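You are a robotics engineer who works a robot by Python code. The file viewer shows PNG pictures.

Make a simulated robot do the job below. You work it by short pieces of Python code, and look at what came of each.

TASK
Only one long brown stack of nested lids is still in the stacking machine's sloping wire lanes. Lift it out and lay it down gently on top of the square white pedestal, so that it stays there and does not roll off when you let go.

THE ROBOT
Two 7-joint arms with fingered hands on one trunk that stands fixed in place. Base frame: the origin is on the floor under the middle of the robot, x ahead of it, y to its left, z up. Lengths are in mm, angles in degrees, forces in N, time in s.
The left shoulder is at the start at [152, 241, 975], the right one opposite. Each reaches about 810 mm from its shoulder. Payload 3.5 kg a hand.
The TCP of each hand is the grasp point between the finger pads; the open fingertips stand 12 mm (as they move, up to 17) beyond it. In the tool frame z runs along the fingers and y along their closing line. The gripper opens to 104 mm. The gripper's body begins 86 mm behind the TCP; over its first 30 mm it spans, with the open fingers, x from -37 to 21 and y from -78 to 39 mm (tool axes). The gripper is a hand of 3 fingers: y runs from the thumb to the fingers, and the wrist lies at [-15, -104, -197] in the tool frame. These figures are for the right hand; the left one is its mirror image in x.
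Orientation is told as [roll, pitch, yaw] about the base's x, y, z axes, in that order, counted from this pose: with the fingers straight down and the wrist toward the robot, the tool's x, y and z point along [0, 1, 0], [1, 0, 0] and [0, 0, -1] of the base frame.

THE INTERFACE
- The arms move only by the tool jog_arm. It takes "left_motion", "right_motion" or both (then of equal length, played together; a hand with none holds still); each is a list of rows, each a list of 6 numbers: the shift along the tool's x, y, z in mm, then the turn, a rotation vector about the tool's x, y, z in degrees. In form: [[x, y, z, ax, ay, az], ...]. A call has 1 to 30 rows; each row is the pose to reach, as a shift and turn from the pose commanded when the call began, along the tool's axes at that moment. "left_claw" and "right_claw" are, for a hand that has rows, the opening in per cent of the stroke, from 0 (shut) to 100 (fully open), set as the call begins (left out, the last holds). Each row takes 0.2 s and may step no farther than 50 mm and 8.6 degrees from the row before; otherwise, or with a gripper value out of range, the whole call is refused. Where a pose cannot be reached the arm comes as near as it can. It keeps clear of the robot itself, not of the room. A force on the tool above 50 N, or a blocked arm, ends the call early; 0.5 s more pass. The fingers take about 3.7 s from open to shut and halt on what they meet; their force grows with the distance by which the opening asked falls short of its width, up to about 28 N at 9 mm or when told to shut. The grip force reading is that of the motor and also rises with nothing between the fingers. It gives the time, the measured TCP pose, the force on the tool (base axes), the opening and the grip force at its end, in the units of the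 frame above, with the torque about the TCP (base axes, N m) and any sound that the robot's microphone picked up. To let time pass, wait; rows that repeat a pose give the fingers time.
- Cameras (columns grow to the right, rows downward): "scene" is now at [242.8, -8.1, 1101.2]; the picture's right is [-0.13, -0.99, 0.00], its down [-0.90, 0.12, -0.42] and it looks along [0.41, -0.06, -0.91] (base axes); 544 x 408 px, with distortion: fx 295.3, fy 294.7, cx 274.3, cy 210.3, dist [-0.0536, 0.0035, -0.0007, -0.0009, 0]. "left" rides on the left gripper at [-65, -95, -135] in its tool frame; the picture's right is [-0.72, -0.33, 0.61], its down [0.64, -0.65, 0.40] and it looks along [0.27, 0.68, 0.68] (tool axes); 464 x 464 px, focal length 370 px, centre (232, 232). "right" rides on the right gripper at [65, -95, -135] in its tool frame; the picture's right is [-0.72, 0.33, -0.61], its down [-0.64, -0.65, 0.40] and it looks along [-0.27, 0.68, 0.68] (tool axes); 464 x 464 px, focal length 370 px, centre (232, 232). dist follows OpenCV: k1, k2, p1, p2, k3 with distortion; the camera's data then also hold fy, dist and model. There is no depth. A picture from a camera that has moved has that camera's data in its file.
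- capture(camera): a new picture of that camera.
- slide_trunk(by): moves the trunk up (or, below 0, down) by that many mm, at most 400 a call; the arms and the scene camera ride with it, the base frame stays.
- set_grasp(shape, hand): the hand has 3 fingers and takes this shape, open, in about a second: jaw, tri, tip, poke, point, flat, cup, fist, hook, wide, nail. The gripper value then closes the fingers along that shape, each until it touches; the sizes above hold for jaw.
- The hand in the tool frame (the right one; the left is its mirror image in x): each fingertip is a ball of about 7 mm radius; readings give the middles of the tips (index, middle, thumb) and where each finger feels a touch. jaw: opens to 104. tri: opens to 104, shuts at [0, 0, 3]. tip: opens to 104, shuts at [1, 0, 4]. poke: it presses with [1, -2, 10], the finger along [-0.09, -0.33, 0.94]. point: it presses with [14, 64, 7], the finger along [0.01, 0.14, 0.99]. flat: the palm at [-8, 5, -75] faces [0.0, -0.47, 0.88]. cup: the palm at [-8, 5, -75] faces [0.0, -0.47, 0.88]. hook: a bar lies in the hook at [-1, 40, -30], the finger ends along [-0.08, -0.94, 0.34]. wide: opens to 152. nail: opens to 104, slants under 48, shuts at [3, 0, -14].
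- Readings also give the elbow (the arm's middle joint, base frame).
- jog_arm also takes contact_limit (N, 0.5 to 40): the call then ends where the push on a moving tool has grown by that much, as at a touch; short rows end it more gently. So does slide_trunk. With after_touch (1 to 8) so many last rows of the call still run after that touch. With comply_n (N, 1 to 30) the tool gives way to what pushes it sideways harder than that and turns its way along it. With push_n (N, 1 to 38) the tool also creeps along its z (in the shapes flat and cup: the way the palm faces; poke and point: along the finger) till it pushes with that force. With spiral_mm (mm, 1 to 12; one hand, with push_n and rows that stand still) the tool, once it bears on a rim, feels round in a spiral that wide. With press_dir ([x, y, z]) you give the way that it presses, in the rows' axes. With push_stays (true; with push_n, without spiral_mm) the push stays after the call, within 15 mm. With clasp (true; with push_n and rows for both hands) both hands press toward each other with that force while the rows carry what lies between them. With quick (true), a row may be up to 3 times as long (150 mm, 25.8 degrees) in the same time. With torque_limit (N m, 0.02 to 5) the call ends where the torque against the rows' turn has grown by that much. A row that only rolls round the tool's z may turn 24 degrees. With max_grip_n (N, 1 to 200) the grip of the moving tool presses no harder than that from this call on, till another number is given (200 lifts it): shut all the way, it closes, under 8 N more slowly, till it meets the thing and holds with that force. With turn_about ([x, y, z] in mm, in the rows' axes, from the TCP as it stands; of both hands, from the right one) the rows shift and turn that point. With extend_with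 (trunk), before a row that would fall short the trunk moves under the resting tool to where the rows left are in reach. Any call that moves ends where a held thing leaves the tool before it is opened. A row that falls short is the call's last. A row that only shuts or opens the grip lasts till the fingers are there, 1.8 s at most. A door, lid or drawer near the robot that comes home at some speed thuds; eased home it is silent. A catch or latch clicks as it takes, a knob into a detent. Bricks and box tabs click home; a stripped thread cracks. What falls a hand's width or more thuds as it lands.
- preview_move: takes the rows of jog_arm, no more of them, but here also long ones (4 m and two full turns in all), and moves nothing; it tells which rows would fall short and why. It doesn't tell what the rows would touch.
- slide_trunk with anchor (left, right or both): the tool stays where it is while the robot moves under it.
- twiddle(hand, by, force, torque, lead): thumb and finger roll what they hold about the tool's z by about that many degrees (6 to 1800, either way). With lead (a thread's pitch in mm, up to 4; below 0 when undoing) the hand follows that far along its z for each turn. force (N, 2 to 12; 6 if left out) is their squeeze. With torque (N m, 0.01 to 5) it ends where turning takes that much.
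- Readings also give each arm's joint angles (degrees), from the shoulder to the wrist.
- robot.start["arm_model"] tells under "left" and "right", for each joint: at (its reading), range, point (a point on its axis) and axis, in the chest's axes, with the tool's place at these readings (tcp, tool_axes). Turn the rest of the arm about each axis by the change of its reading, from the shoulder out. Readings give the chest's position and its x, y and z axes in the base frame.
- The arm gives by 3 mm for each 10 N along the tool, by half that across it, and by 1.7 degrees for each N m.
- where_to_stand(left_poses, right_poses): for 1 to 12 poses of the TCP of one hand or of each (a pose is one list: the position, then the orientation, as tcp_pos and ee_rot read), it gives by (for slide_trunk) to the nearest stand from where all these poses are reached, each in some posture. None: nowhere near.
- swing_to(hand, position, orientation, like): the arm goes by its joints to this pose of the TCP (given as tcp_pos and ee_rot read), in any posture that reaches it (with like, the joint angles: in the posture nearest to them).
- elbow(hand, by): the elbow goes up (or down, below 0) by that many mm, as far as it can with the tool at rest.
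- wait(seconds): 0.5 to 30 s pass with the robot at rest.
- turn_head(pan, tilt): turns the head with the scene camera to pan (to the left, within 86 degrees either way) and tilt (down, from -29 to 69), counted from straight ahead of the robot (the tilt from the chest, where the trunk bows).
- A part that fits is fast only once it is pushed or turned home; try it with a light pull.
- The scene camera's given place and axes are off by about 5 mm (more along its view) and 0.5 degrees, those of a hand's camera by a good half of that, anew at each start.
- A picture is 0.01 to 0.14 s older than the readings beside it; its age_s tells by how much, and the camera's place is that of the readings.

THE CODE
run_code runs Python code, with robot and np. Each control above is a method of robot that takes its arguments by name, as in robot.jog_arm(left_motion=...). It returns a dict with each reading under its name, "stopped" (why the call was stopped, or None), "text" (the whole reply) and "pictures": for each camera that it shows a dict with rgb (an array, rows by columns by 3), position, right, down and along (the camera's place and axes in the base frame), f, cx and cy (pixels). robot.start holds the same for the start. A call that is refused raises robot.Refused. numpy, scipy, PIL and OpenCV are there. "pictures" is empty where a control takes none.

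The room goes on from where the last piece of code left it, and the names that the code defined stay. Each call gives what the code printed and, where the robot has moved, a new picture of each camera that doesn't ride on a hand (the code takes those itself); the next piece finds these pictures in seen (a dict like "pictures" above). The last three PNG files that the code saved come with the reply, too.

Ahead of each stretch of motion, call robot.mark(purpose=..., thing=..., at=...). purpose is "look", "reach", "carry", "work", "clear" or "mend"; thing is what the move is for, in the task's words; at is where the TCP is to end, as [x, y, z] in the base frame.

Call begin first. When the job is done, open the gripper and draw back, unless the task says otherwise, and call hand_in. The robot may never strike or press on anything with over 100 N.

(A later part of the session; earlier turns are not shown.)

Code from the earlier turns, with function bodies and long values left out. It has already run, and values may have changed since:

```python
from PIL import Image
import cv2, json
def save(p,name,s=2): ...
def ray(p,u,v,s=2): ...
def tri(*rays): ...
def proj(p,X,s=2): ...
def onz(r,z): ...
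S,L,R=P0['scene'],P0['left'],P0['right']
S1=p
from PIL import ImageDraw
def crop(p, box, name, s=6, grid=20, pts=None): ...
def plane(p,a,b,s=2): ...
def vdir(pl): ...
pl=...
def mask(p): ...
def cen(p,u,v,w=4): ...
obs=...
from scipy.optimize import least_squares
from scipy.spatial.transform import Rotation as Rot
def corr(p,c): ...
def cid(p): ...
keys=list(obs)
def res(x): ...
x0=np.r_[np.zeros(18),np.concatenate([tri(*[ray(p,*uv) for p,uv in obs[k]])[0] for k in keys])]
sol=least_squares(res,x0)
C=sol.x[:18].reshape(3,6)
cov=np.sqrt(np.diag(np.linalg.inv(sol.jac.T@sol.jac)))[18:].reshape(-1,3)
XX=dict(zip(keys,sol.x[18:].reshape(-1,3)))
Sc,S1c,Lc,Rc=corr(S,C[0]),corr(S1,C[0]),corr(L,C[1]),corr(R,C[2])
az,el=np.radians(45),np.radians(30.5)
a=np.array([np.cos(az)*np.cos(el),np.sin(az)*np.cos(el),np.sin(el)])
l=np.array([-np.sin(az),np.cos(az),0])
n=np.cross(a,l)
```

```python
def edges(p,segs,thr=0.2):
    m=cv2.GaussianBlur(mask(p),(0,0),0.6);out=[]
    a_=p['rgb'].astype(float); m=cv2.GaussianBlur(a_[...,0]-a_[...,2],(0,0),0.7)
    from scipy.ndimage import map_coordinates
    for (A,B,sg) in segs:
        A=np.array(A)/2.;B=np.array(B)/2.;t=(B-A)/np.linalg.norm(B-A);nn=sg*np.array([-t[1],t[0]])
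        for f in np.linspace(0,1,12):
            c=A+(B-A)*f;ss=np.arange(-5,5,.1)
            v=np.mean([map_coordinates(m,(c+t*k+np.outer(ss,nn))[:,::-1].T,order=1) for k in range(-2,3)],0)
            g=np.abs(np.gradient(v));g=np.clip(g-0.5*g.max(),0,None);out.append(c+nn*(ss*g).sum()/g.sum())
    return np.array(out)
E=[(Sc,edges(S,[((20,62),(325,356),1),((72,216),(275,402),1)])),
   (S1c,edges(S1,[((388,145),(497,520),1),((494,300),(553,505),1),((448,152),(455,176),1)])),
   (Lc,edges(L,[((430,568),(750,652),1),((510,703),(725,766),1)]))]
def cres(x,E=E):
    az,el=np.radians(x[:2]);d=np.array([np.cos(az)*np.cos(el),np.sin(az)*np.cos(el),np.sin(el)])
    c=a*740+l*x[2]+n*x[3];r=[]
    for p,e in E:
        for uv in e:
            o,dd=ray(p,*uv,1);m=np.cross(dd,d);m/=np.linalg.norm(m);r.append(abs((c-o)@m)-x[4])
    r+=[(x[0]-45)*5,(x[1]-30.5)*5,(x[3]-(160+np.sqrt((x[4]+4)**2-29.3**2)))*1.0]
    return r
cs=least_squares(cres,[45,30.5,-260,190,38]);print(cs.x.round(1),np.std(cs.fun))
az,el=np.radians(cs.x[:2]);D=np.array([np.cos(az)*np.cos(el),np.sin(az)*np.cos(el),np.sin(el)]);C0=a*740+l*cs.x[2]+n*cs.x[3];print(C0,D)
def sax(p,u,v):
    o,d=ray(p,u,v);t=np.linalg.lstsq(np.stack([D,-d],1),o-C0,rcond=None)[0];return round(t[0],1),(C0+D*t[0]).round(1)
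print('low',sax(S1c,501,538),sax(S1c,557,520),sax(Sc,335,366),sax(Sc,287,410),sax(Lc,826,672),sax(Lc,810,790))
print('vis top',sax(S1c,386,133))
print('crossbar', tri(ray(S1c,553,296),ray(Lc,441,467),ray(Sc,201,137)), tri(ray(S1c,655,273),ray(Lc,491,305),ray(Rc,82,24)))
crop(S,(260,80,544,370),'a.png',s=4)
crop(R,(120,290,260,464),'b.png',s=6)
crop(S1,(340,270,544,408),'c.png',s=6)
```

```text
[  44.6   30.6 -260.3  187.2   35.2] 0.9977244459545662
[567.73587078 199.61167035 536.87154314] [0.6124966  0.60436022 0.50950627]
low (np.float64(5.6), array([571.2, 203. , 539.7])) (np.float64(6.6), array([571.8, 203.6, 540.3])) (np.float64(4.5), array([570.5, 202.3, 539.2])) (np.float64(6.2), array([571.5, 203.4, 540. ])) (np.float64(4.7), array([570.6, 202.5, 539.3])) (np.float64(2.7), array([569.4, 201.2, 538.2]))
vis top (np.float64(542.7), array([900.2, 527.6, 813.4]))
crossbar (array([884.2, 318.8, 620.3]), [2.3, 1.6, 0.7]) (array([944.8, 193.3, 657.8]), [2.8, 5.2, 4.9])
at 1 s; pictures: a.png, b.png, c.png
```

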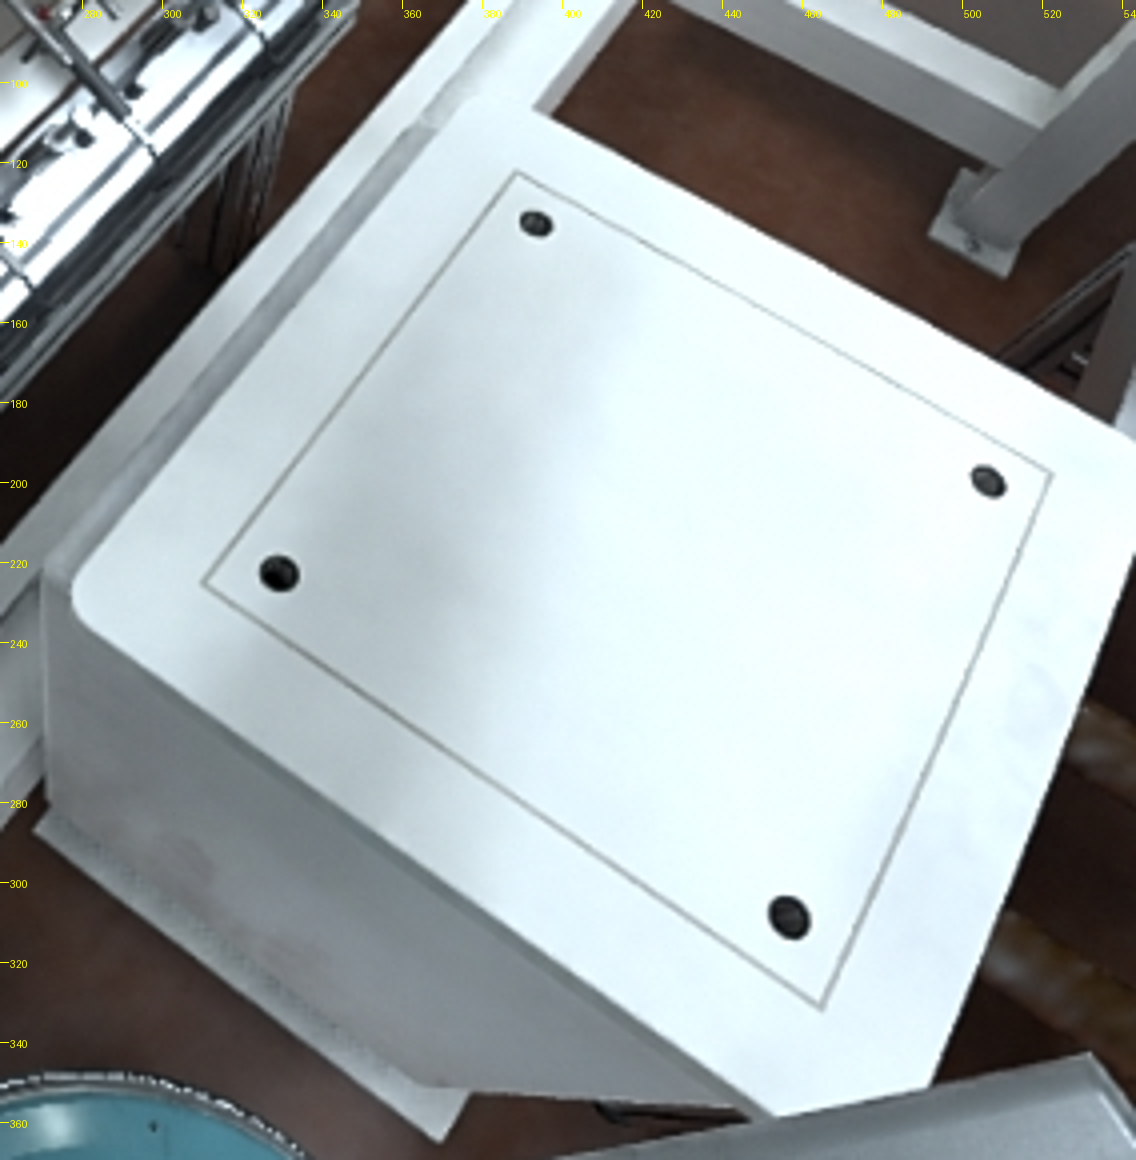

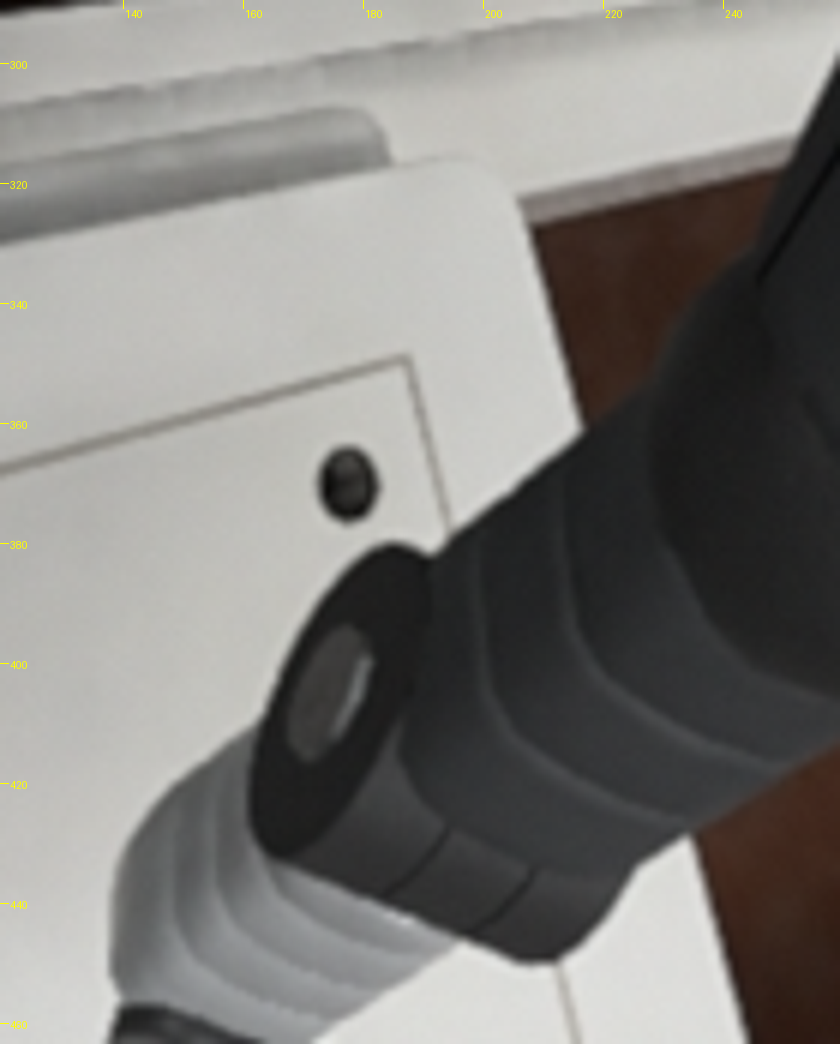

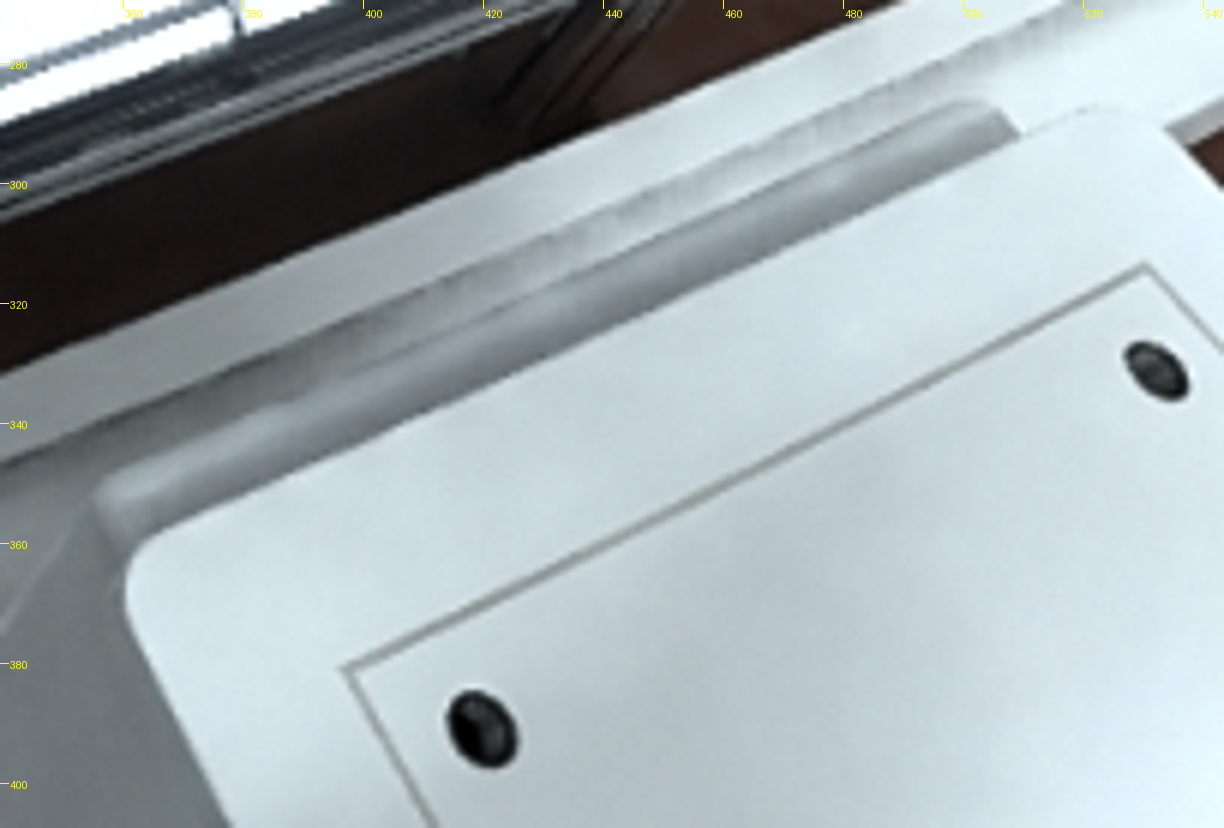

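```python
r=robot.turn_head(pan=25,tilt=24)
p=robot.capture(camera='scene')['pictures']['scene']; S2=p; S2c=corr(S2,C[0])
print({k:v for k,v in p.items() if k!='rgb'}); save(p,'s2.png')
```

```text
{'position': array([ 268.3,   40.4, 1160.5]), 'right': array([ 0.4222, -0.9065,  0.    ]), 'down': array([-0.3694, -0.172 , -0.9132]), 'along': array([ 0.8278,  0.3855, -0.4075]), 'f': 295.3, 'cx': 274.3, 'cy': 210.3, 'fy': 294.7, 'dist': array([-0.0536,  0.0035, -0.0007, -0.0009,  0.    ]), 'model': 'radial', 'age_s': 0.115}
at 3 s; pictures: scene, s2.png
```

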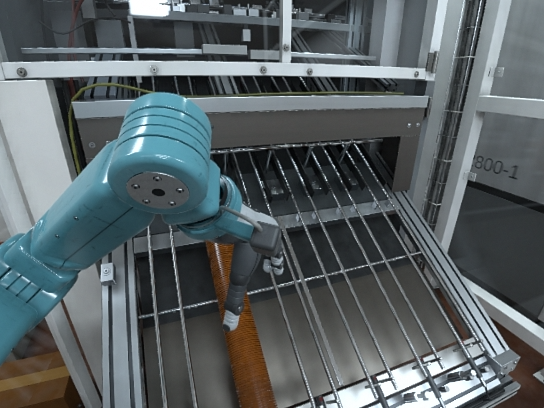

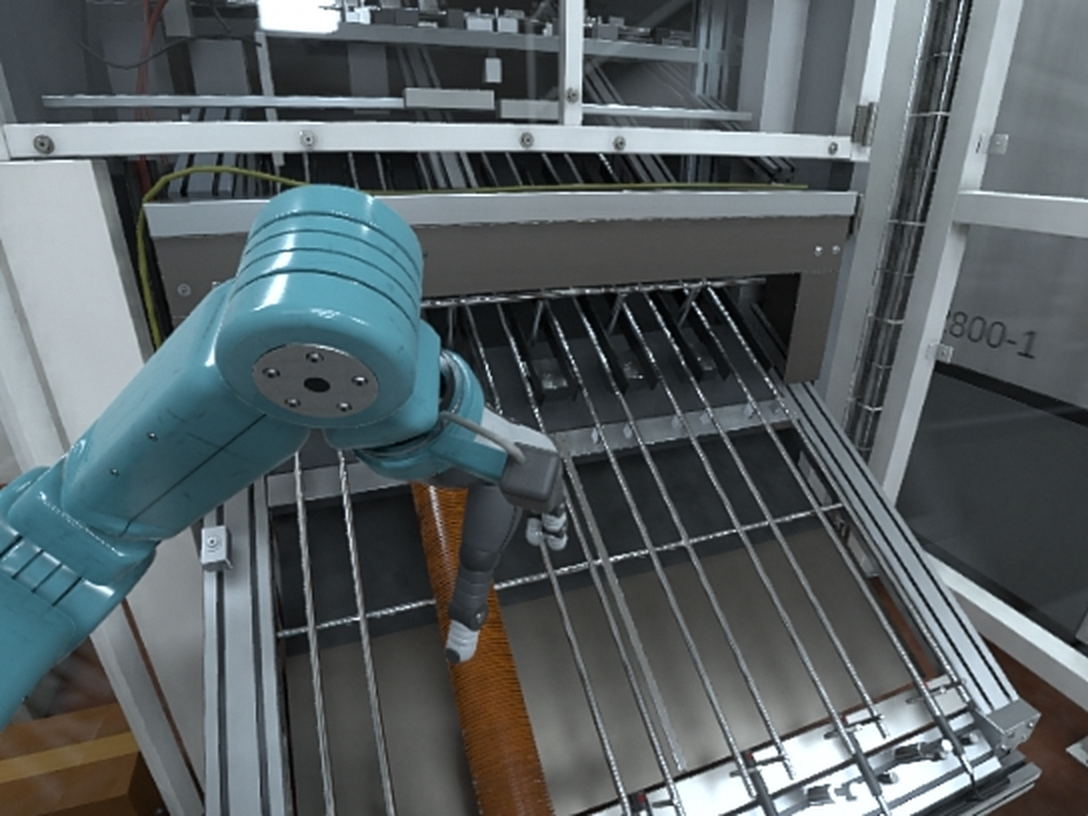

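```python
l=np.array([-np.sin(az),np.cos(az),0]);n=np.cross(D,l);B=np.array([D,l,n]);LOW=C0+5*D
def loc(X): return (B@(np.array(X)-LOW)).round(0)
def onpl(r,nn,P):
    o,d=r;return o+d*((P-o)@nn)/(d@nn)
print('foot R',loc(tri(ray(S2c,815,381),ray(S1c,853,90))[0]))
for h in (-27,0,-60):
    print(h,[ (loc(X),X.round()) for X in (onpl(ray(S2c,785,383),n,LOW+h*n),onpl(ray(S1c,240,177),n,LOW+h*n))])
print('rod x lane', [ (loc(X),X.round(),e) for X,e in [tri(ray(S2c,622,292),ray(Lc,68,88)),tri(ray(S2c,541,298),ray(Lc,-20,205))]])
print('crossbar',[loc(onpl(r_,n,LOW-35*n)) for r_ in (ray(S1c,432,322),ray(S1c,497,306),ray(Lc,414,560),ray(Sc,143,177))])
hz=np.array([np.cos(az),np.sin(az),0])
F=onpl(ray(S2c,785,383),n,LOW-27*n)
for uv in [(430,298),(430,226),(430,197),(430,152),(800,272),(850,215)]:
    X=onpl(ray(S2c,*uv),hz,F);print(uv,X.round(),loc(X))
R0=np.array([[0,1,0],[1,0,0],[0,0,-1.]]).T
def rpy2R(e): return Rot.from_euler('xyz',e,degrees=True).as_matrix()@R0
def R2rpy(M): return Rot.from_matrix(M@R0.T).as_euler('xyz',degrees=True)
RG=np.stack([D,-l,-n],1);print(np.linalg.det(RG),R2rpy(RG))
for s in (280,320,360):
    G=LOW+s*D
    for yaw in (-45,-60,-90):
        print(s,G.round(),yaw,robot.where_to_stand(left_poses=[list(G)+list(R2rpy(RG)),[433,-321,630,0,0,yaw]])['text'])
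```

```text
foot R [ 515. -702.   -8.]
-27 [(array([ 534., -653.,  -27.]), array([1366.,   70.,  788.])), (array([525., 224., -27.]), array([745., 689., 784.]))]
0 [(array([ 516., -625.,    0.]), array([1326.,   69.,  802.])), (array([505., 219.,  -0.]), array([726., 664., 797.]))]
-60 [(array([ 557., -687.,  -60.]), array([1416.,   72.,  772.])), (array([550., 230., -60.]), array([768., 720., 768.]))]
rod x lane [(array([ 729., -378.,   41.]), array([1268.,  359.,  946.]), [0.7, 0.7]), (array([ 633., -184.,  132.]), array([1040.,  407.,  975.]), [1.9, 1.9])]
crossbar [array([283.,  38., -35.]), array([285., -47., -35.]), array([288., -44., -35.]), array([282., -46., -35.])]
(430, 298) [923. 519. 988.] [636. -22. 145.]
(430, 226) [ 928.  514. 1081.] [684. -29. 225.]
(430, 197) [ 930.  513. 1117.] [702. -32. 256.]
(430, 152) [ 933.  510. 1170.] [729. -36. 302.]
(800, 272) [1361.   76.  990.] [ 637. -645.  147.]
(850, 215) [1423.   13. 1082.] [ 684. -734.  225.]
1.0 [ 30.63094824   0.         -45.38309641]
280 [742. 372. 682.] -45 by: None
280 [742. 372. 682.] -60 by: None
280 [742. 372. 682.] -90 by: None
320 [767. 396. 702.] -45 by: None
320 [767. 396. 702.] -60 by: None
320 [767. 396. 702.] -90 by: None
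360 [791. 420. 723.] -45 by: None
360 [791. 420. 723.] -60 by: None
360 [791. 420. 723.] -90 by: None
at 3 s; pictures: scene
```

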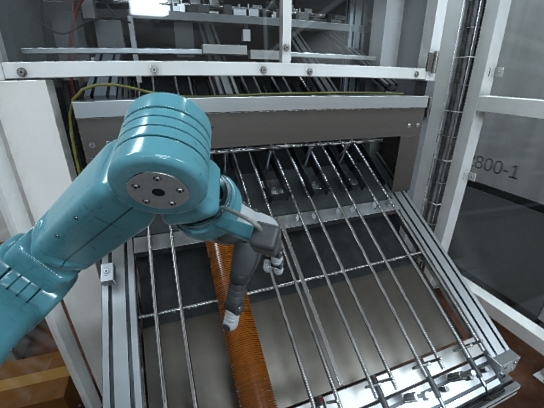

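```python
AM=robot.start['arm_model']
CH=(np.array(r['chest position']),np.array(r['chest axes']).T)
def fk(side,q,ch=None):
    ch=ch or CH;m=AM[side];T=np.eye(3);t=np.zeros(3);pts=[]
    for i in range(7):
        p_=np.array(m['point'][i]);ax=np.array(m['axis'][i]);pts.append(T@p_+t)
        Rr=Rot.from_rotvec(ax/np.linalg.norm(ax)*np.radians(q[i]-m['at'][i])).as_matrix()
        t=t+T@(p_-Rr@p_);T=T@Rr
    P=T@np.array(m['tcp'])+t;M=T@np.array(m['tool_axes']).T
    return ch[0]+ch[1]@P,ch[1]@M,np.array([ch[0]+ch[1]@x for x in pts])
def ik(side,P,M,q0,ch=None):
    rg=np.array(AM[side]['range']);q0=np.clip(q0,rg[:,0]+.1,rg[:,1]-.1)
    def f(q):
        p_,m_,_=fk(side,q,ch);return np.r_[p_-P,5*np.degrees(Rot.from_matrix(m_@M.T).as_rotvec()),0.01*(q-q0)]
    s=least_squares(f,q0,bounds=(rg[:,0],rg[:,1]));return s.x,np.linalg.norm(s.fun[:6])
qL=np.array(r['left_joint angles']);qR=np.array(r['right_joint angles'])
print(fk('left',qL)[2].round());print(fk('right',qR)[2].round())
for s in (280,320,360):
    G=LOW+s*D;q,e=ik('left',G,RG,qL)
    print(s,robot.where_to_stand(left_poses=[list(G)+list(R2rpy(RG))])['text'],q.round(),round(e,1),fk('left',q)[2][[3,5]].round())
for yaw in (-30,-45,-60,-75,-90):
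  for pitch in (0,-15,-30):
    q,e=ik('left',np.array([433,-321,630.]),rpy2R([0,pitch,yaw]),qL)
    print(yaw,pitch,robot.where_to_stand(left_poses=[[433,-321,630,0,pitch,yaw]])['text'],q.round(),round(e,1),fk('left',q)[2][[3,5]].round().tolist())
```

```text
[[ 152.  174.  975.]
 [ 152.  241.  975.]
 [ 218.  302.  961.]
 [ 389.  428.  946.]
 [ 421.  361. 1004.]
 [ 431.  206. 1112.]
 [ 464.  206. 1068.]]
[[ 152. -173.  975.]
 [ 152. -240.  975.]
 [ 217. -301.  989.]
 [ 381. -427. 1042.]
 [ 400. -351. 1092.]
 [ 388. -178. 1169.]
 [ 422. -178. 1125.]]
280 by: 0.0 [ 79.  51. -60.  77.  60. -43. -30.] 0.0 [[337. 459. 875.]
 [607. 385. 859.]]
320 by: 0.0 [ 81.  47. -54.  67.  65. -47. -43.] 0.0 [[354. 445. 876.]
 [631. 409. 880.]]
360 by: 0.0 [ 85.  41. -48.  54.  68. -50. -55.] 0.0 [[376. 425. 885.]
 [656. 433. 900.]]
-30 0 by: None [ 74. -23. -90.  75.  18. -73.  69.] 58.8 [[363.0, 97.0, 812.0], [356.0, -183.0, 818.0]]
-30 -15 by: None [ 62. -23. -90.  76.  -7. -71.  70.] 40.5 [[326.0, 97.0, 773.0], [315.0, -183.0, 786.0]]
-30 -30 by: None [ 51. -23. -90.  74. -33. -65.  74.] 25.1 [[283.0, 97.0, 742.0], [281.0, -183.0, 745.0]]
-45 0 by: None [ 77. -23. -90.  72.  25. -65.  55.] 43.5 [[370.0, 97.0, 821.0], [372.0, -183.0, 820.0]]
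-45 -15 by: None [ 67. -23. -90.  74.   3. -61.  59.] 16.6 [[341.0, 97.0, 787.0], [338.0, -183.0, 790.0]]
-45 -30 by: 0.0 [  70.  -23. -103.   73.  -14.  -58.   81.] 0.0 [[347.0, 97.0, 792.0], [310.0, -177.0, 749.0]]
-60 0 by: None [ 79. -23. -90.  69.  35. -57.  38.] 33.4 [[377.0, 97.0, 831.0], [393.0, -182.0, 821.0]]
-60 -15 by: 0.0 [ 75. -23. -93.  70.  18. -49.  47.] 0.0 [[364.0, 97.0, 813.0], [370.0, -182.0, 793.0]]
-60 -30 by: 0.0 [ 66. -16. -93.  76.  -8. -39.  60.] 0.0 [[348.0, 129.0, 772.0], [352.0, -150.0, 749.0]]
-75 0 by: None [ 82. -23. -90.  65.  49. -50.  17.] 29.8 [[383.0, 97.0, 842.0], [416.0, -180.0, 823.0]]
-75 -15 by: 0.0 [ 75. -21. -89.  66.  38. -39.  19.] 0.0 [[371.0, 106.0, 814.0], [408.0, -170.0, 793.0]]
-75 -30 by: 0.0 [ 68. -14. -88.  72.  20. -24.  28.] 0.0 [[359.0, 141.0, 777.0], [399.0, -134.0, 749.0]]
-90 0 by: None [ 84. -23. -90.  61.  66. -47.  -6.] 33.4 [[388.0, 97.0, 850.0], [439.0, -177.0, 823.0]]
-90 -15 by: 0.0 [ 73. -23. -80.  57.  63. -40. -21.] 0.0 [[364.0, 97.0, 812.0], [448.0, -169.0, 793.0]]
-90 -30 by: 0.0 [ 62. -17. -72.  62.  70. -31. -41.] 0.0 [[341.0, 126.0, 767.0], [448.0, -132.0, 749.0]]
at 3 s; pictures: scene
```

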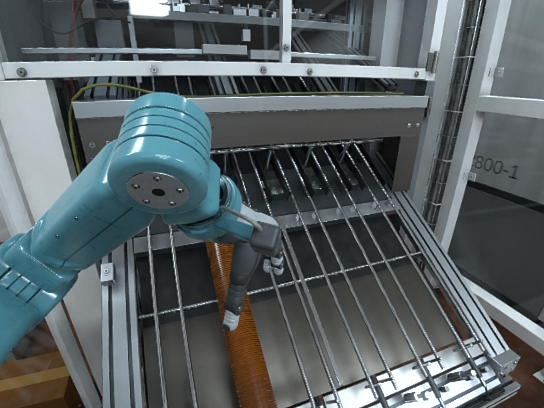

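```python
for z in (0,100,200):
    print(z,[onz(ray(p,*uv),z).round().tolist() for p,uv in ((S1c,(232,525)),(S1c,(42,810)),(Sc,(14,552)),(Sc,(22,812)))])
def pose(r,side='left'): return np.array(r[side+'_tcp_pos'],float),rpy2R(r[side+'_ee_rot'])
def rows_from(P0_,M0,poses):
    return [list(map(float,np.r_[M0.T@(P-P0_),np.degrees(Rot.from_matrix(M0.T@M).as_rotvec())])) for P,M in poses]
def slerp(M0,M1,f): return M0@Rot.from_rotvec(f*Rot.from_matrix(M0.T@M1).as_rotvec()).as_matrix()
def ease(t): return t*t*(3-2*t)
def steps(rows):
    A=np.vstack([np.zeros(6),rows]);d=np.diff(A,axis=0);return np.linalg.norm(d[:,:3],axis=1).max().round(1),np.linalg.norm(d[:,3:],axis=1).max().round(1)
Pc,Mc=pose(r)
PRE=LOW+300*D+105*n+25*l
N=14
ps=[(Pc+(PRE-Pc)*ease(t),slerp(Mc,RG,ease(t))) for t in np.arange(1,N+1)/N]
rows=rows_from(Pc,Mc,ps);print(PRE,steps(rows))
print(robot.preview_move(left_motion=rows)['text'])
q=qL
for P,M in ps[1::2]:
    q,e=ik('left',P,M,q);J=fk('left',q)[2];print(q.round(),round(e,1),J[3].round(),J[5].round(),loc(P))
print(proj(S2c,np.array([J[5],J[6],PRE,PRE+RG@[-65,-95,-135],LOW+550*D,LOW+600*D,LOW+700*D])).round())
```

```text
0 [[591.0, 964.0, 0.0], [24.0, 851.0, 0.0], [602.0, 982.0, 0.0], [152.0, 877.0, 0.0]]
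100 [[561.0, 881.0, 100.0], [44.0, 778.0, 100.0], [570.0, 892.0, 100.0], [160.0, 796.0, 100.0]]
200 [[531.0, 798.0, 200.0], [65.0, 706.0, 200.0], [537.0, 802.0, 200.0], [168.0, 716.0, 200.0]]
[698.90725885 364.16187691 782.61998458] (np.float64(29.0), np.float64(5.8))
every row is in reach
left fingertips at the last pose, as now bent (base frame): [[737.0, 320.0, 777.0], [748.0, 330.0, 785.0], [658.0, 407.0, 781.0]]
[  99.   44.  -45.  126.   64. -112.   60.] 0.0 [382. 436. 942.] [ 438.  214. 1103.] [169.  17. 327.]
[  95.   49.  -47.  124.   60. -104.   48.] 0.0 [363. 455. 933.] [ 457.  237. 1082.] [189.  18. 293.]
[ 91.  54. -48. 120.  57. -92.  31.] 0.0 [341. 473. 924.] [ 482.  269. 1053.] [216.  20. 248.]
[ 87.  58. -50. 114.  56. -79.  13.] 0.0 [322. 485. 917.] [ 510.  305. 1020.] [245.  22. 197.]
[ 84.  60. -51. 106.  57. -68.  -4.] 0.0 [313. 490. 912.] [536. 340. 990.] [273.  23. 152.]
[ 83.  60. -52.  99.  59. -61. -17.] 0.0 [312. 490. 908.] [556. 367. 969.] [292.  25. 118.]
[ 83.  59. -53.  95.  61. -58. -23.] 0.0 [312. 489. 906.] [563. 377. 960.] [300.  25. 105.]
[[312. 442.]
 [361. 465.]
 [442. 542.]
 [344. 567.]
 [424. 414.]
 [418. 388.]
 [407. 340.]]
at 3 s; pictures: scene
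```

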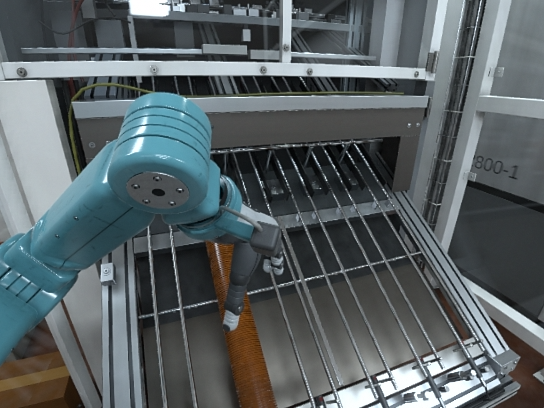

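```python
robot.mark(purpose="reach",thing="brown stack of lids",at=[float(x) for x in (LOW+300*D).round()])
r=robot.jog_arm(left_motion=rows,left_claw=100)
def show(r):
    print({k:v for k,v in r.items() if (k.startswith('left') or k in('stopped','clock','chest position','right_tcp_pos') or not (k.startswith('right') or k in robot.start))})
show(r)
S3=robot.capture(camera='scene')['pictures']['scene'];L3=robot.capture(camera='left')['pictures']['left']
save(S3,'s3.png');save(L3,'l3.png')
```

```text
{'stopped': None, 'clock': 5.7, 'left_tcp_pos': [698.9, 363.0, 782.6], 'left_ee_rot': [30.7, 0.1, -45.4], 'left_ft_force': [-0.6, -0.1, 0.1], 'left_torque': [0.01, -0.03, 0.01], 'left_width': 103.8, 'left_grasp_force': 0.0, 'left_shape': 'jaw', 'left_fingertips': [[-6.5, 58.8, 3.0], [11.9, 58.5, 3.7], [0.3, -58.5, 2.2]], 'left_joint angles': [87.0, 60.7, -58.9, 95.4, 62.2, -56.3, -21.7], 'left_elbow': [313.2, 489.5, 917.5], 'right_tcp_pos': [491.5, -163.4, 971.4], "left joints allow a turn about the tool's z of": [150.0, -230.0], 'chest position': [134.2, 0.6, 981.8]}
at 6 s; pictures: scene, s3.png, l3.png
```

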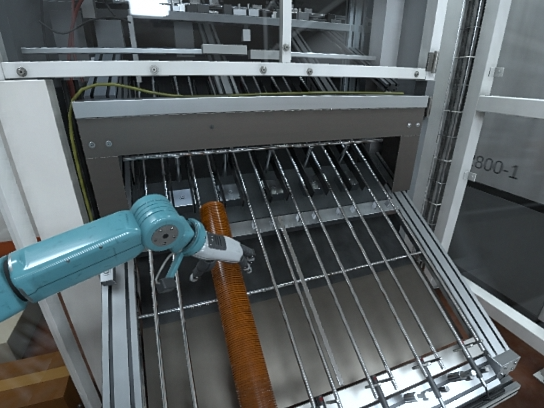

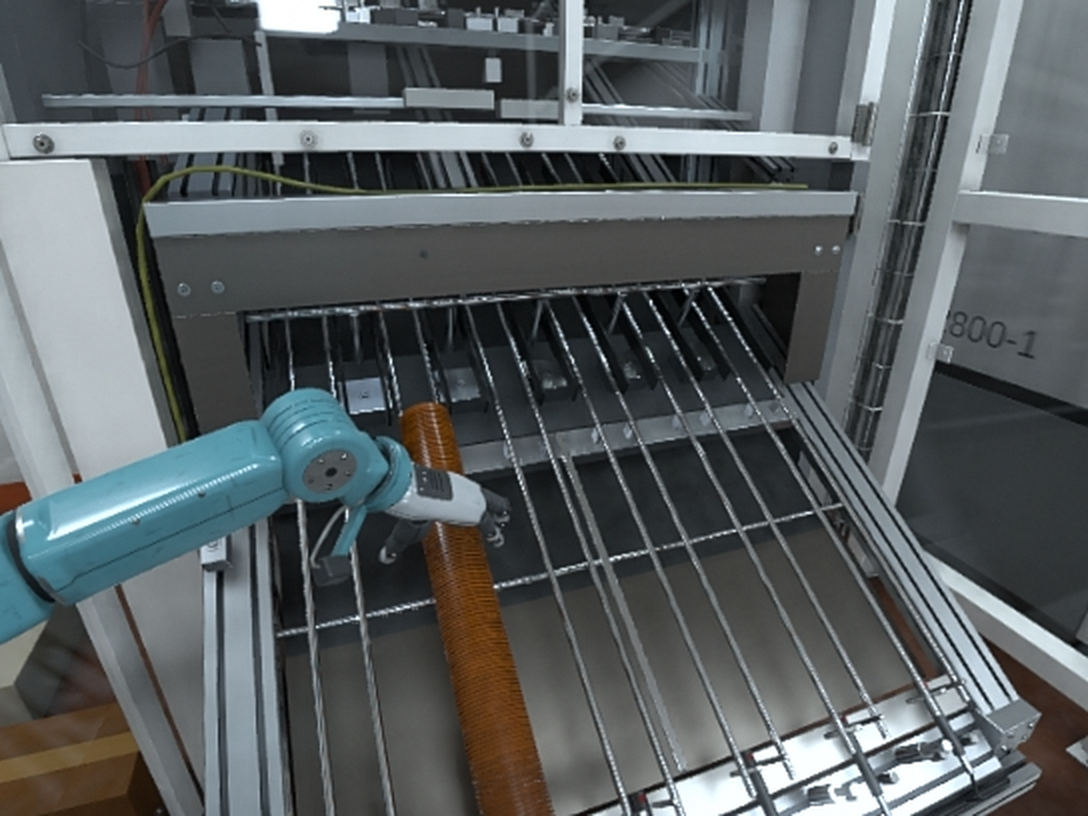

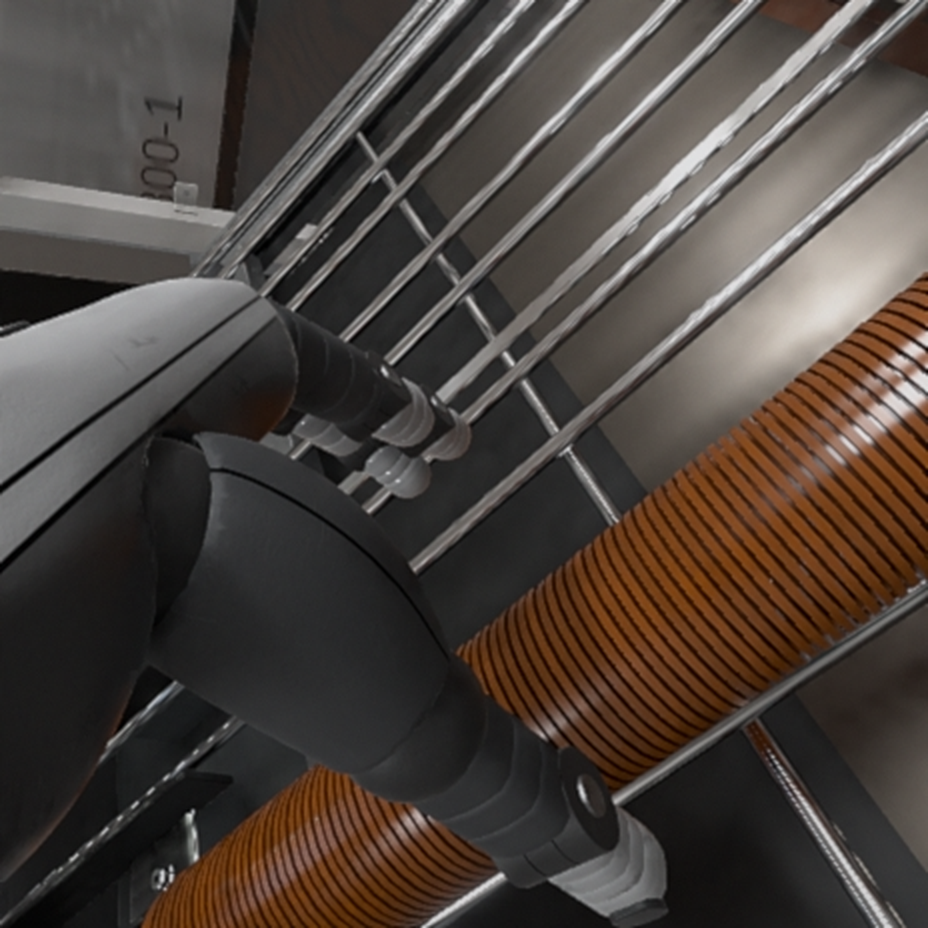

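```python
S3c=corr(S3,C[0]);L3c=corr(L3,C[1])
E3=[(S,E[0][1]),(S1,E[1][1]),(L,E[2][1]),
    (S3,edges(S3,[((424,545),(476,808),1),((483,545),(552,808),1),((449,415),(462,465),1)])),
    (L3,edges(L3,[((915,282),(470,643),1),((305,774),(185,872),1)]))]
obs['x3a']=[(S,(201,137)),(S1,(553,296)),(L,(441,467)),(S3,(552,573)),(L3,(562,441))]
print(tri(*[ray(corr(p,C[cid(p)]),*uv) for p,uv in obs['x3a']]))
# rods as lines: lane offsets
rodobs=[(L3,+1,0,[(920,596),(755,707),(625,796),(440,922)]),
        (L3,+1,1,[(920,132),(740,283),(562,441),(420,563)]),
        (L3,-1,1,[(915,10),(700,204),(517,374)]),
        (L3,+1,2,[(748,7),(600,152),(461,290)]),
        (L3,-1,2,[(672,5),(550,130),(435,247)]),
        (L,+1,1,[(440,466),(868,563)]),(L,-1,1,[(450,400),(880,486)]),(L,+1,2,[(20,225),(890,374)]),(L,-1,2,[(30,177),(900,308)]),
        (R,+1,2,[(84,3),(76,400)]),(R,-1,2,[(157,3),(147,400)]),
        (S1,+1,2,[(556,5),(729,490)]),(S1,-1,2,[(594,5),(768,477)]),(S1,+1,-1,[(263,100),(383,600)]),(S1,-1,-1,[(306,90),(432,585)])]
def full(x):
    c=x[:18].reshape(3,6);g=x[-9:];r_=list(res(x[:-9]))
    az_,el_=np.radians(g[:2]);d=np.array([np.cos(az_)*np.cos(el_),np.sin(az_)*np.cos(el_),np.sin(el_)]);l_=np.array([-np.sin(az_),np.cos(az_),0]);n_=np.cross(d,l_)
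    cc=LOW+280*D+l*g[2]+n*g[3]
    for p,e in E3:
        pc=corr(p,c[cid(p)])
        for uv in e[::2]:
            o,dd=ray(pc,*uv,1);m=np.cross(dd,d);m/=np.linalg.norm(m);r_.append((abs((cc-o)@m)-g[4])/np.linalg.norm(cc-o)*p['f']/0.7)
    for p,sg,k,uvs in rodobs:
        pc=corr(p,c[cid(p)]);X=cc+l_*(sg*g[5]-k*g[6])-n_*g[7]
        for uv in uvs:
            o,dd=ray(pc,*uv);m=np.cross(dd,d);m/=np.linalg.norm(m);r_.append(((X-o)@m)/np.linalg.norm(X-o)*p['f']/0.8)
    r_.append(g[8])
    return np.array(r_)
fs=least_squares(full,np.r_[sol.x,45,30.5,0,0,35,29,148,27,0]);g=fs.x[-9:];C2=fs.x[:18].reshape(3,6);print(g.round(2),fs.cost,len(fs.fun));print(C2.round(2))
print(dict(zip(keys,fs.x[18:-9].reshape(-1,3).round(1).tolist())))
cc=LOW+280*D+l*g[2]+n*g[3]
az2,el2=np.radians(g[:2]);D2=np.array([np.cos(az2)*np.cos(el2),np.sin(az2)*np.cos(el2),np.sin(el2)]);l2=np.array([-np.sin(az2),np.cos(az2),0]);n2=np.cross(D2,l2);RAD=g[4]
def sax(p,u,v,h=0):
    o,d=ray(corr(p,C2[cid(p)]),u,v);t=np.linalg.lstsq(np.stack([D2,-d],1),o-cc-h*n2,rcond=None)[0];return round(float(t[0]),1)
print(cc,'low',sax(S1,501,538),sax(S1,557,520),sax(S,335,366),sax(S,287,410),sax(L,826,672),sax(L,810,790))
print('top',sax(S3,402,414),sax(S3,448,408),sax(S3,424,403,RAD))
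def ring(s): return np.array([cc+s*D2+RAD*(np.cos(t)*l2+np.sin(t)*n2) for t in np.linspace(0,2*np.pi,36)])
crop(corr(S3,C2[0]),(180,180,260,250),'a.png',s=10,grid=10,pts=ring(sax(S3,424,403,RAD)))
crop(corr(L3,C2[1]),(40,360,240,464),'b.png',s=5,grid=10,pts=ring(sax(S3,424,403,RAD)))
crop(corr(L,C2[1]),(360,310,464,420),'c.png',s=8,grid=10,pts=ring(sax(L,826,672)))
```

```text
(array([856.2, 305.3, 646.3]), [4.3, 3.4, 3.0, 1.3, 5.1])
[ 45.1   31.25   3.18   4.6   34.85  28.87 149.24  33.67   0.  ] 33.027353539255856 202
[[ 0.04 -0.03 -0.24  0.13 -1.28  3.66]
 [-0.33 -0.23  0.22 -2.27  1.58  4.82]
 [ 0.18 -0.03  0.28  0.11 -1.39 -0.87]]
{'s3': [707.6, 125.9, 490.1], 's4': [811.7, 20.5, 492.7], 's5': [913.6, -85.3, 497.8], 'r2a': [547.3, 221.6, 496.2], 'r2b': [587.9, 179.0, 498.3], 'r3a': [652.1, 114.7, 500.3], 'r3b': [694.5, 73.1, 497.6], 'r4a': [760.6, 9.3, 493.0], 'r4b': [801.7, -32.1, 495.3], 'bolt': [616.4, -316.6, 597.7], 'sq': [655.2, -319.6, 593.6], 'bolt2': [432.9, -134.1, 603.9]}
[738.39317758 372.47548143 686.03745799] low -276.9 -276.1 -278.2 -276.2 -275.2 -276.7
top 273.7 266.7 260.1
at 6 s; pictures: a.png, b.png, c.png
```

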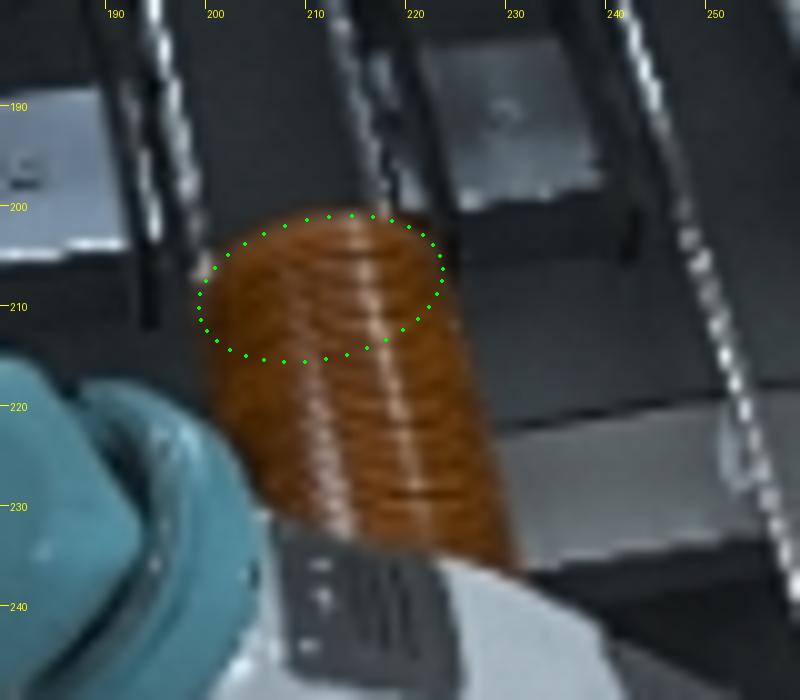

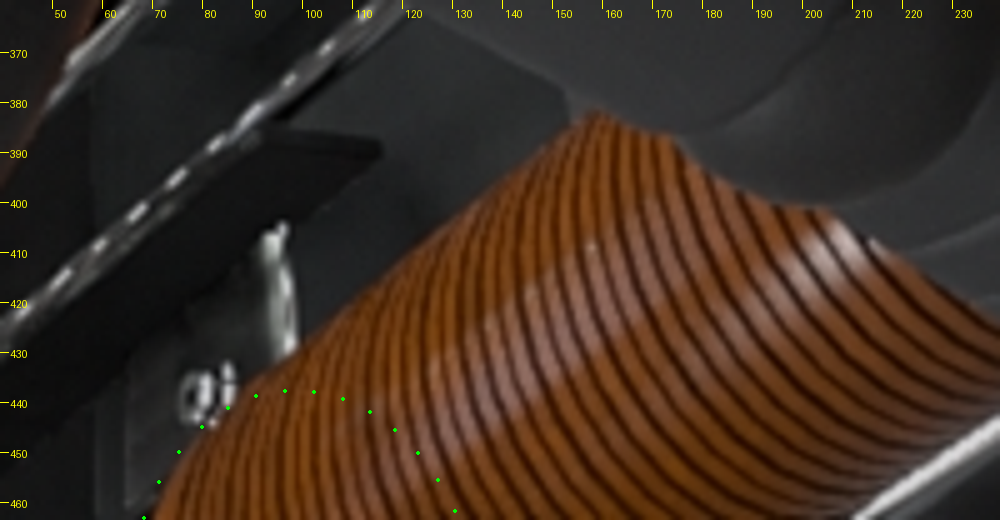

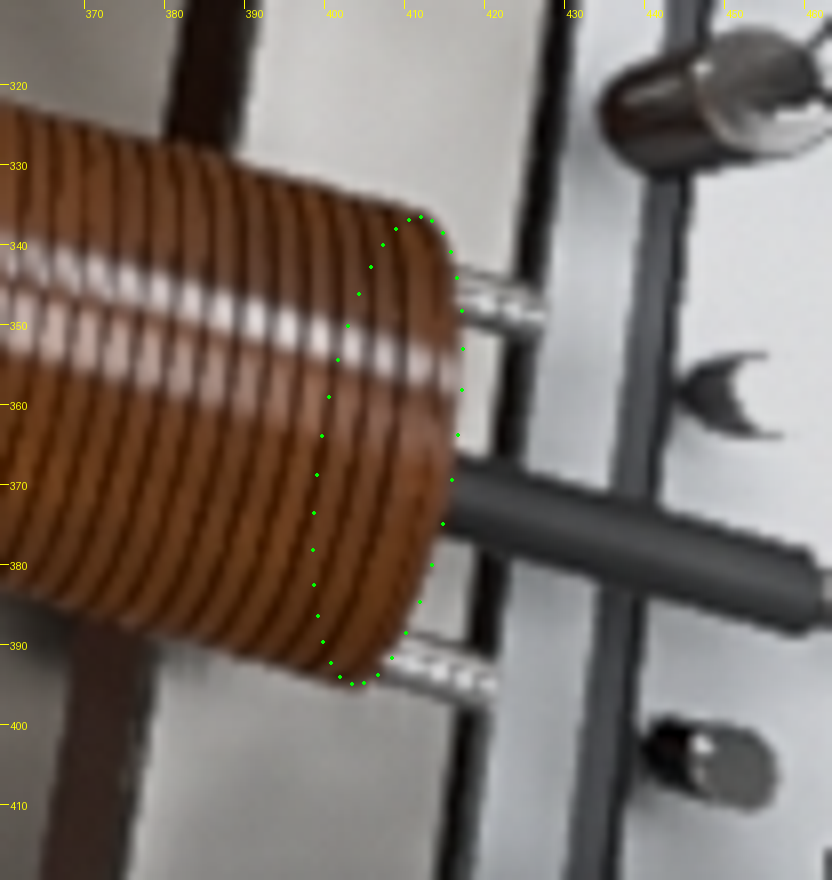

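```python
pc=corr(L3,C2[1])
pts=np.vstack([ring(s) for s in (-90,-50,-10,20)]+[np.array([cc+s*D2+g[5]*l2-g[7]*n2 for s in range(-100,100,6)])])
crop(pc,(220,120,464,420),'a.png',s=4,pts=pts)
print(fs.fun[-90:].round(1))
```

```text
[-0.2 -0.4 -0.2 -0.5 -0.3 -0.3 -0.3 -0.3 -0.3 -0.4  1.2  0.7  0.1 -2.3
 -0.6  0.2 -0.1 -0.3 -1.3 -1.2 -0.   0.7  0.2  0.1  0.2 -0.1 -0.3 -1.2
  0.2  0.5  0.4  0.6  0.6  0.2 -0.6 -0.1  0.1  0.1  0.1 -0.2 -0.9 -0.5
 -0.7 -0.4 -0.3  0.7  0.5  0.6  0.8  0.7  0.2 -0.6  0.9  0.4  0.7  0.8
  0.4 -1.8 -0.1 -0.7  0.7 -0.6  0.3 -0.3 -0.6 -0.1  0.   0.3  0.2 -0.8
 -1.   0.3 -1.   0.9  0.2  1.7  0.1  0.2 -0.4  0.5 -0.9  0.2  0.6 -0.9
 -0.2 -1.8 -0.7 -1.3  0.2  0. ]
at 6 s; pictures: a.png
```

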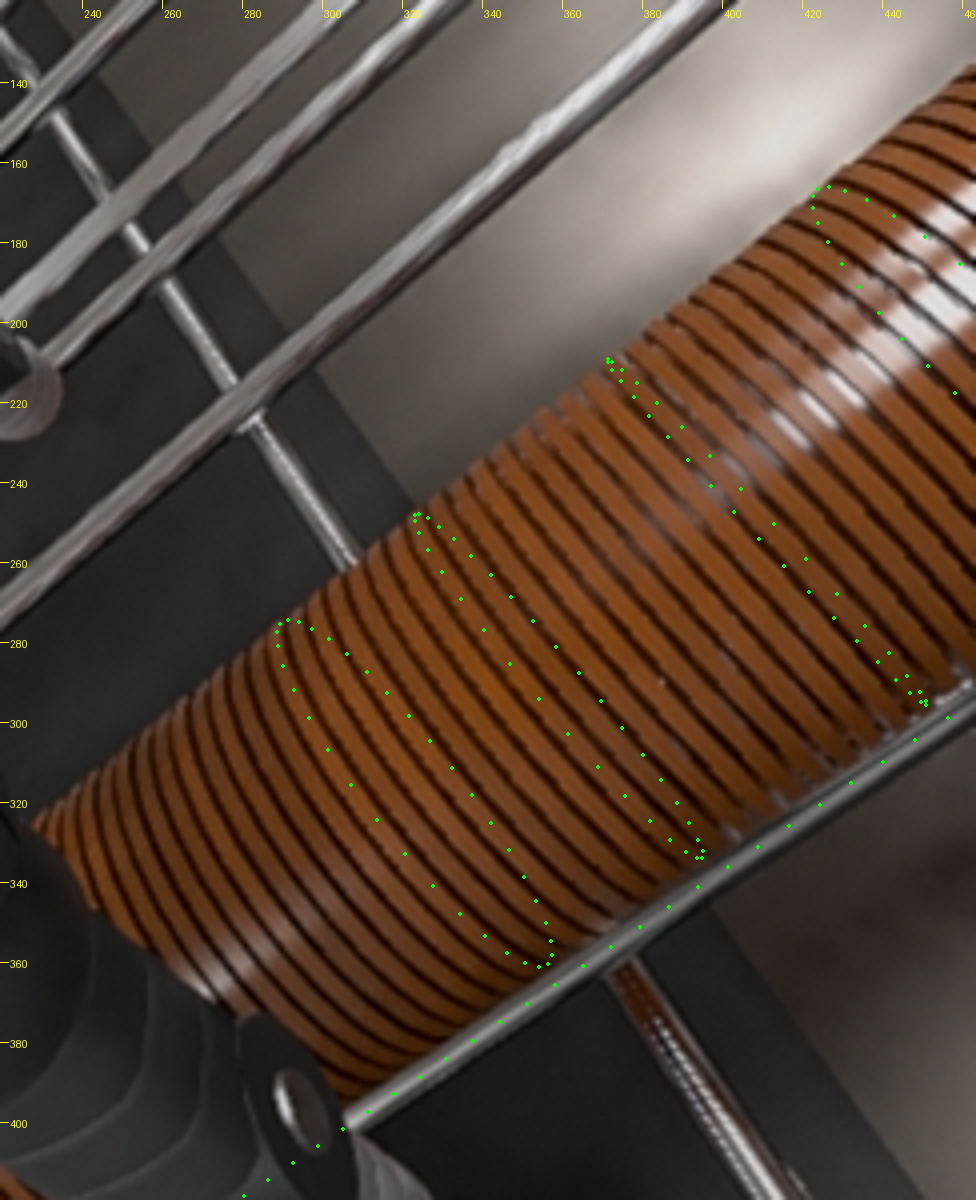

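```python
MID=cc-7*D2
RG2=np.stack([D2,-l2,-n2],1);G=MID-1*D2-6*n2
Pc,Mc=PRE,RG
N=8;ps=[]
dv=G-Pc;dn=(dv@n2)*n2;dl=dv-dn
for t in np.arange(1,N+1)/N:
    ps.append((Pc+dn*ease(t)+dl*ease(min(1,t/0.62)),slerp(Mc,RG2,ease(t))))
rows=rows_from(Pc,Mc,ps);print(np.round(rows,1))
robot.mark(purpose="reach",thing="brown stack of lids",at=[float(x) for x in G.round()])
r=robot.jog_arm(left_motion=rows,left_claw=90);show(r);print(G)
L4=robot.capture(camera='left')['pictures']['left']
crop(corr(L4,C2[1]),(0,0,464,464),'a.png',s=2,pts=np.vstack([ring(s) for s in (-120,-90,-50,-7)]))
```

```text
[[-3.000e+00  2.300e+00  4.600e+00  0.000e+00  0.000e+00 -0.000e+00]
 [-1.020e+01  7.900e+00  1.670e+01  0.000e+00  1.000e-01 -1.000e-01]
 [-1.870e+01  1.450e+01  3.380e+01  1.000e-01  2.000e-01 -1.000e-01]
 [-2.570e+01  1.990e+01  5.340e+01  1.000e-01  3.000e-01 -2.000e-01]
 [-2.830e+01  2.200e+01  7.290e+01  2.000e-01  4.000e-01 -3.000e-01]
 [-2.810e+01  2.190e+01  8.990e+01  2.000e-01  5.000e-01 -4.000e-01]
 [-2.800e+01  2.190e+01  1.019e+02  2.000e-01  6.000e-01 -4.000e-01]
 [-2.790e+01  2.180e+01  1.065e+02  2.000e-01  6.000e-01 -4.000e-01]]
{'stopped': None, 'clock': 7.6, 'left_tcp_pos': [735.6, 370.3, 676.3], 'left_ee_rot': [31.1, 0.1, -45.3], 'left_ft_force': [0.3, 0.9, 0.1], 'left_torque': [-0.02, 0.01, -0.02], 'left_width': 94.6, 'left_grasp_force': 0.0, 'left_shape': 'jaw', 'left_fingertips': [[-5.8, 53.5, 4.9], [11.0, 54.1, 3.4], [-0.2, -54.3, 3.2]], 'left_joint angles': [78.7, 52.2, -61.5, 79.4, 57.8, -42.1, -27.4], 'left_elbow': [330.7, 464.4, 873.9], 'right_tcp_pos': [491.4, -163.4, 971.5], "left joints allow a turn about the tool's z of": [70.0, -170.0], 'chest position': [134.1, 0.6, 981.8]}
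[735.76287911 369.8358824  676.75769254]
at 8 s; pictures: scene, a.png
```

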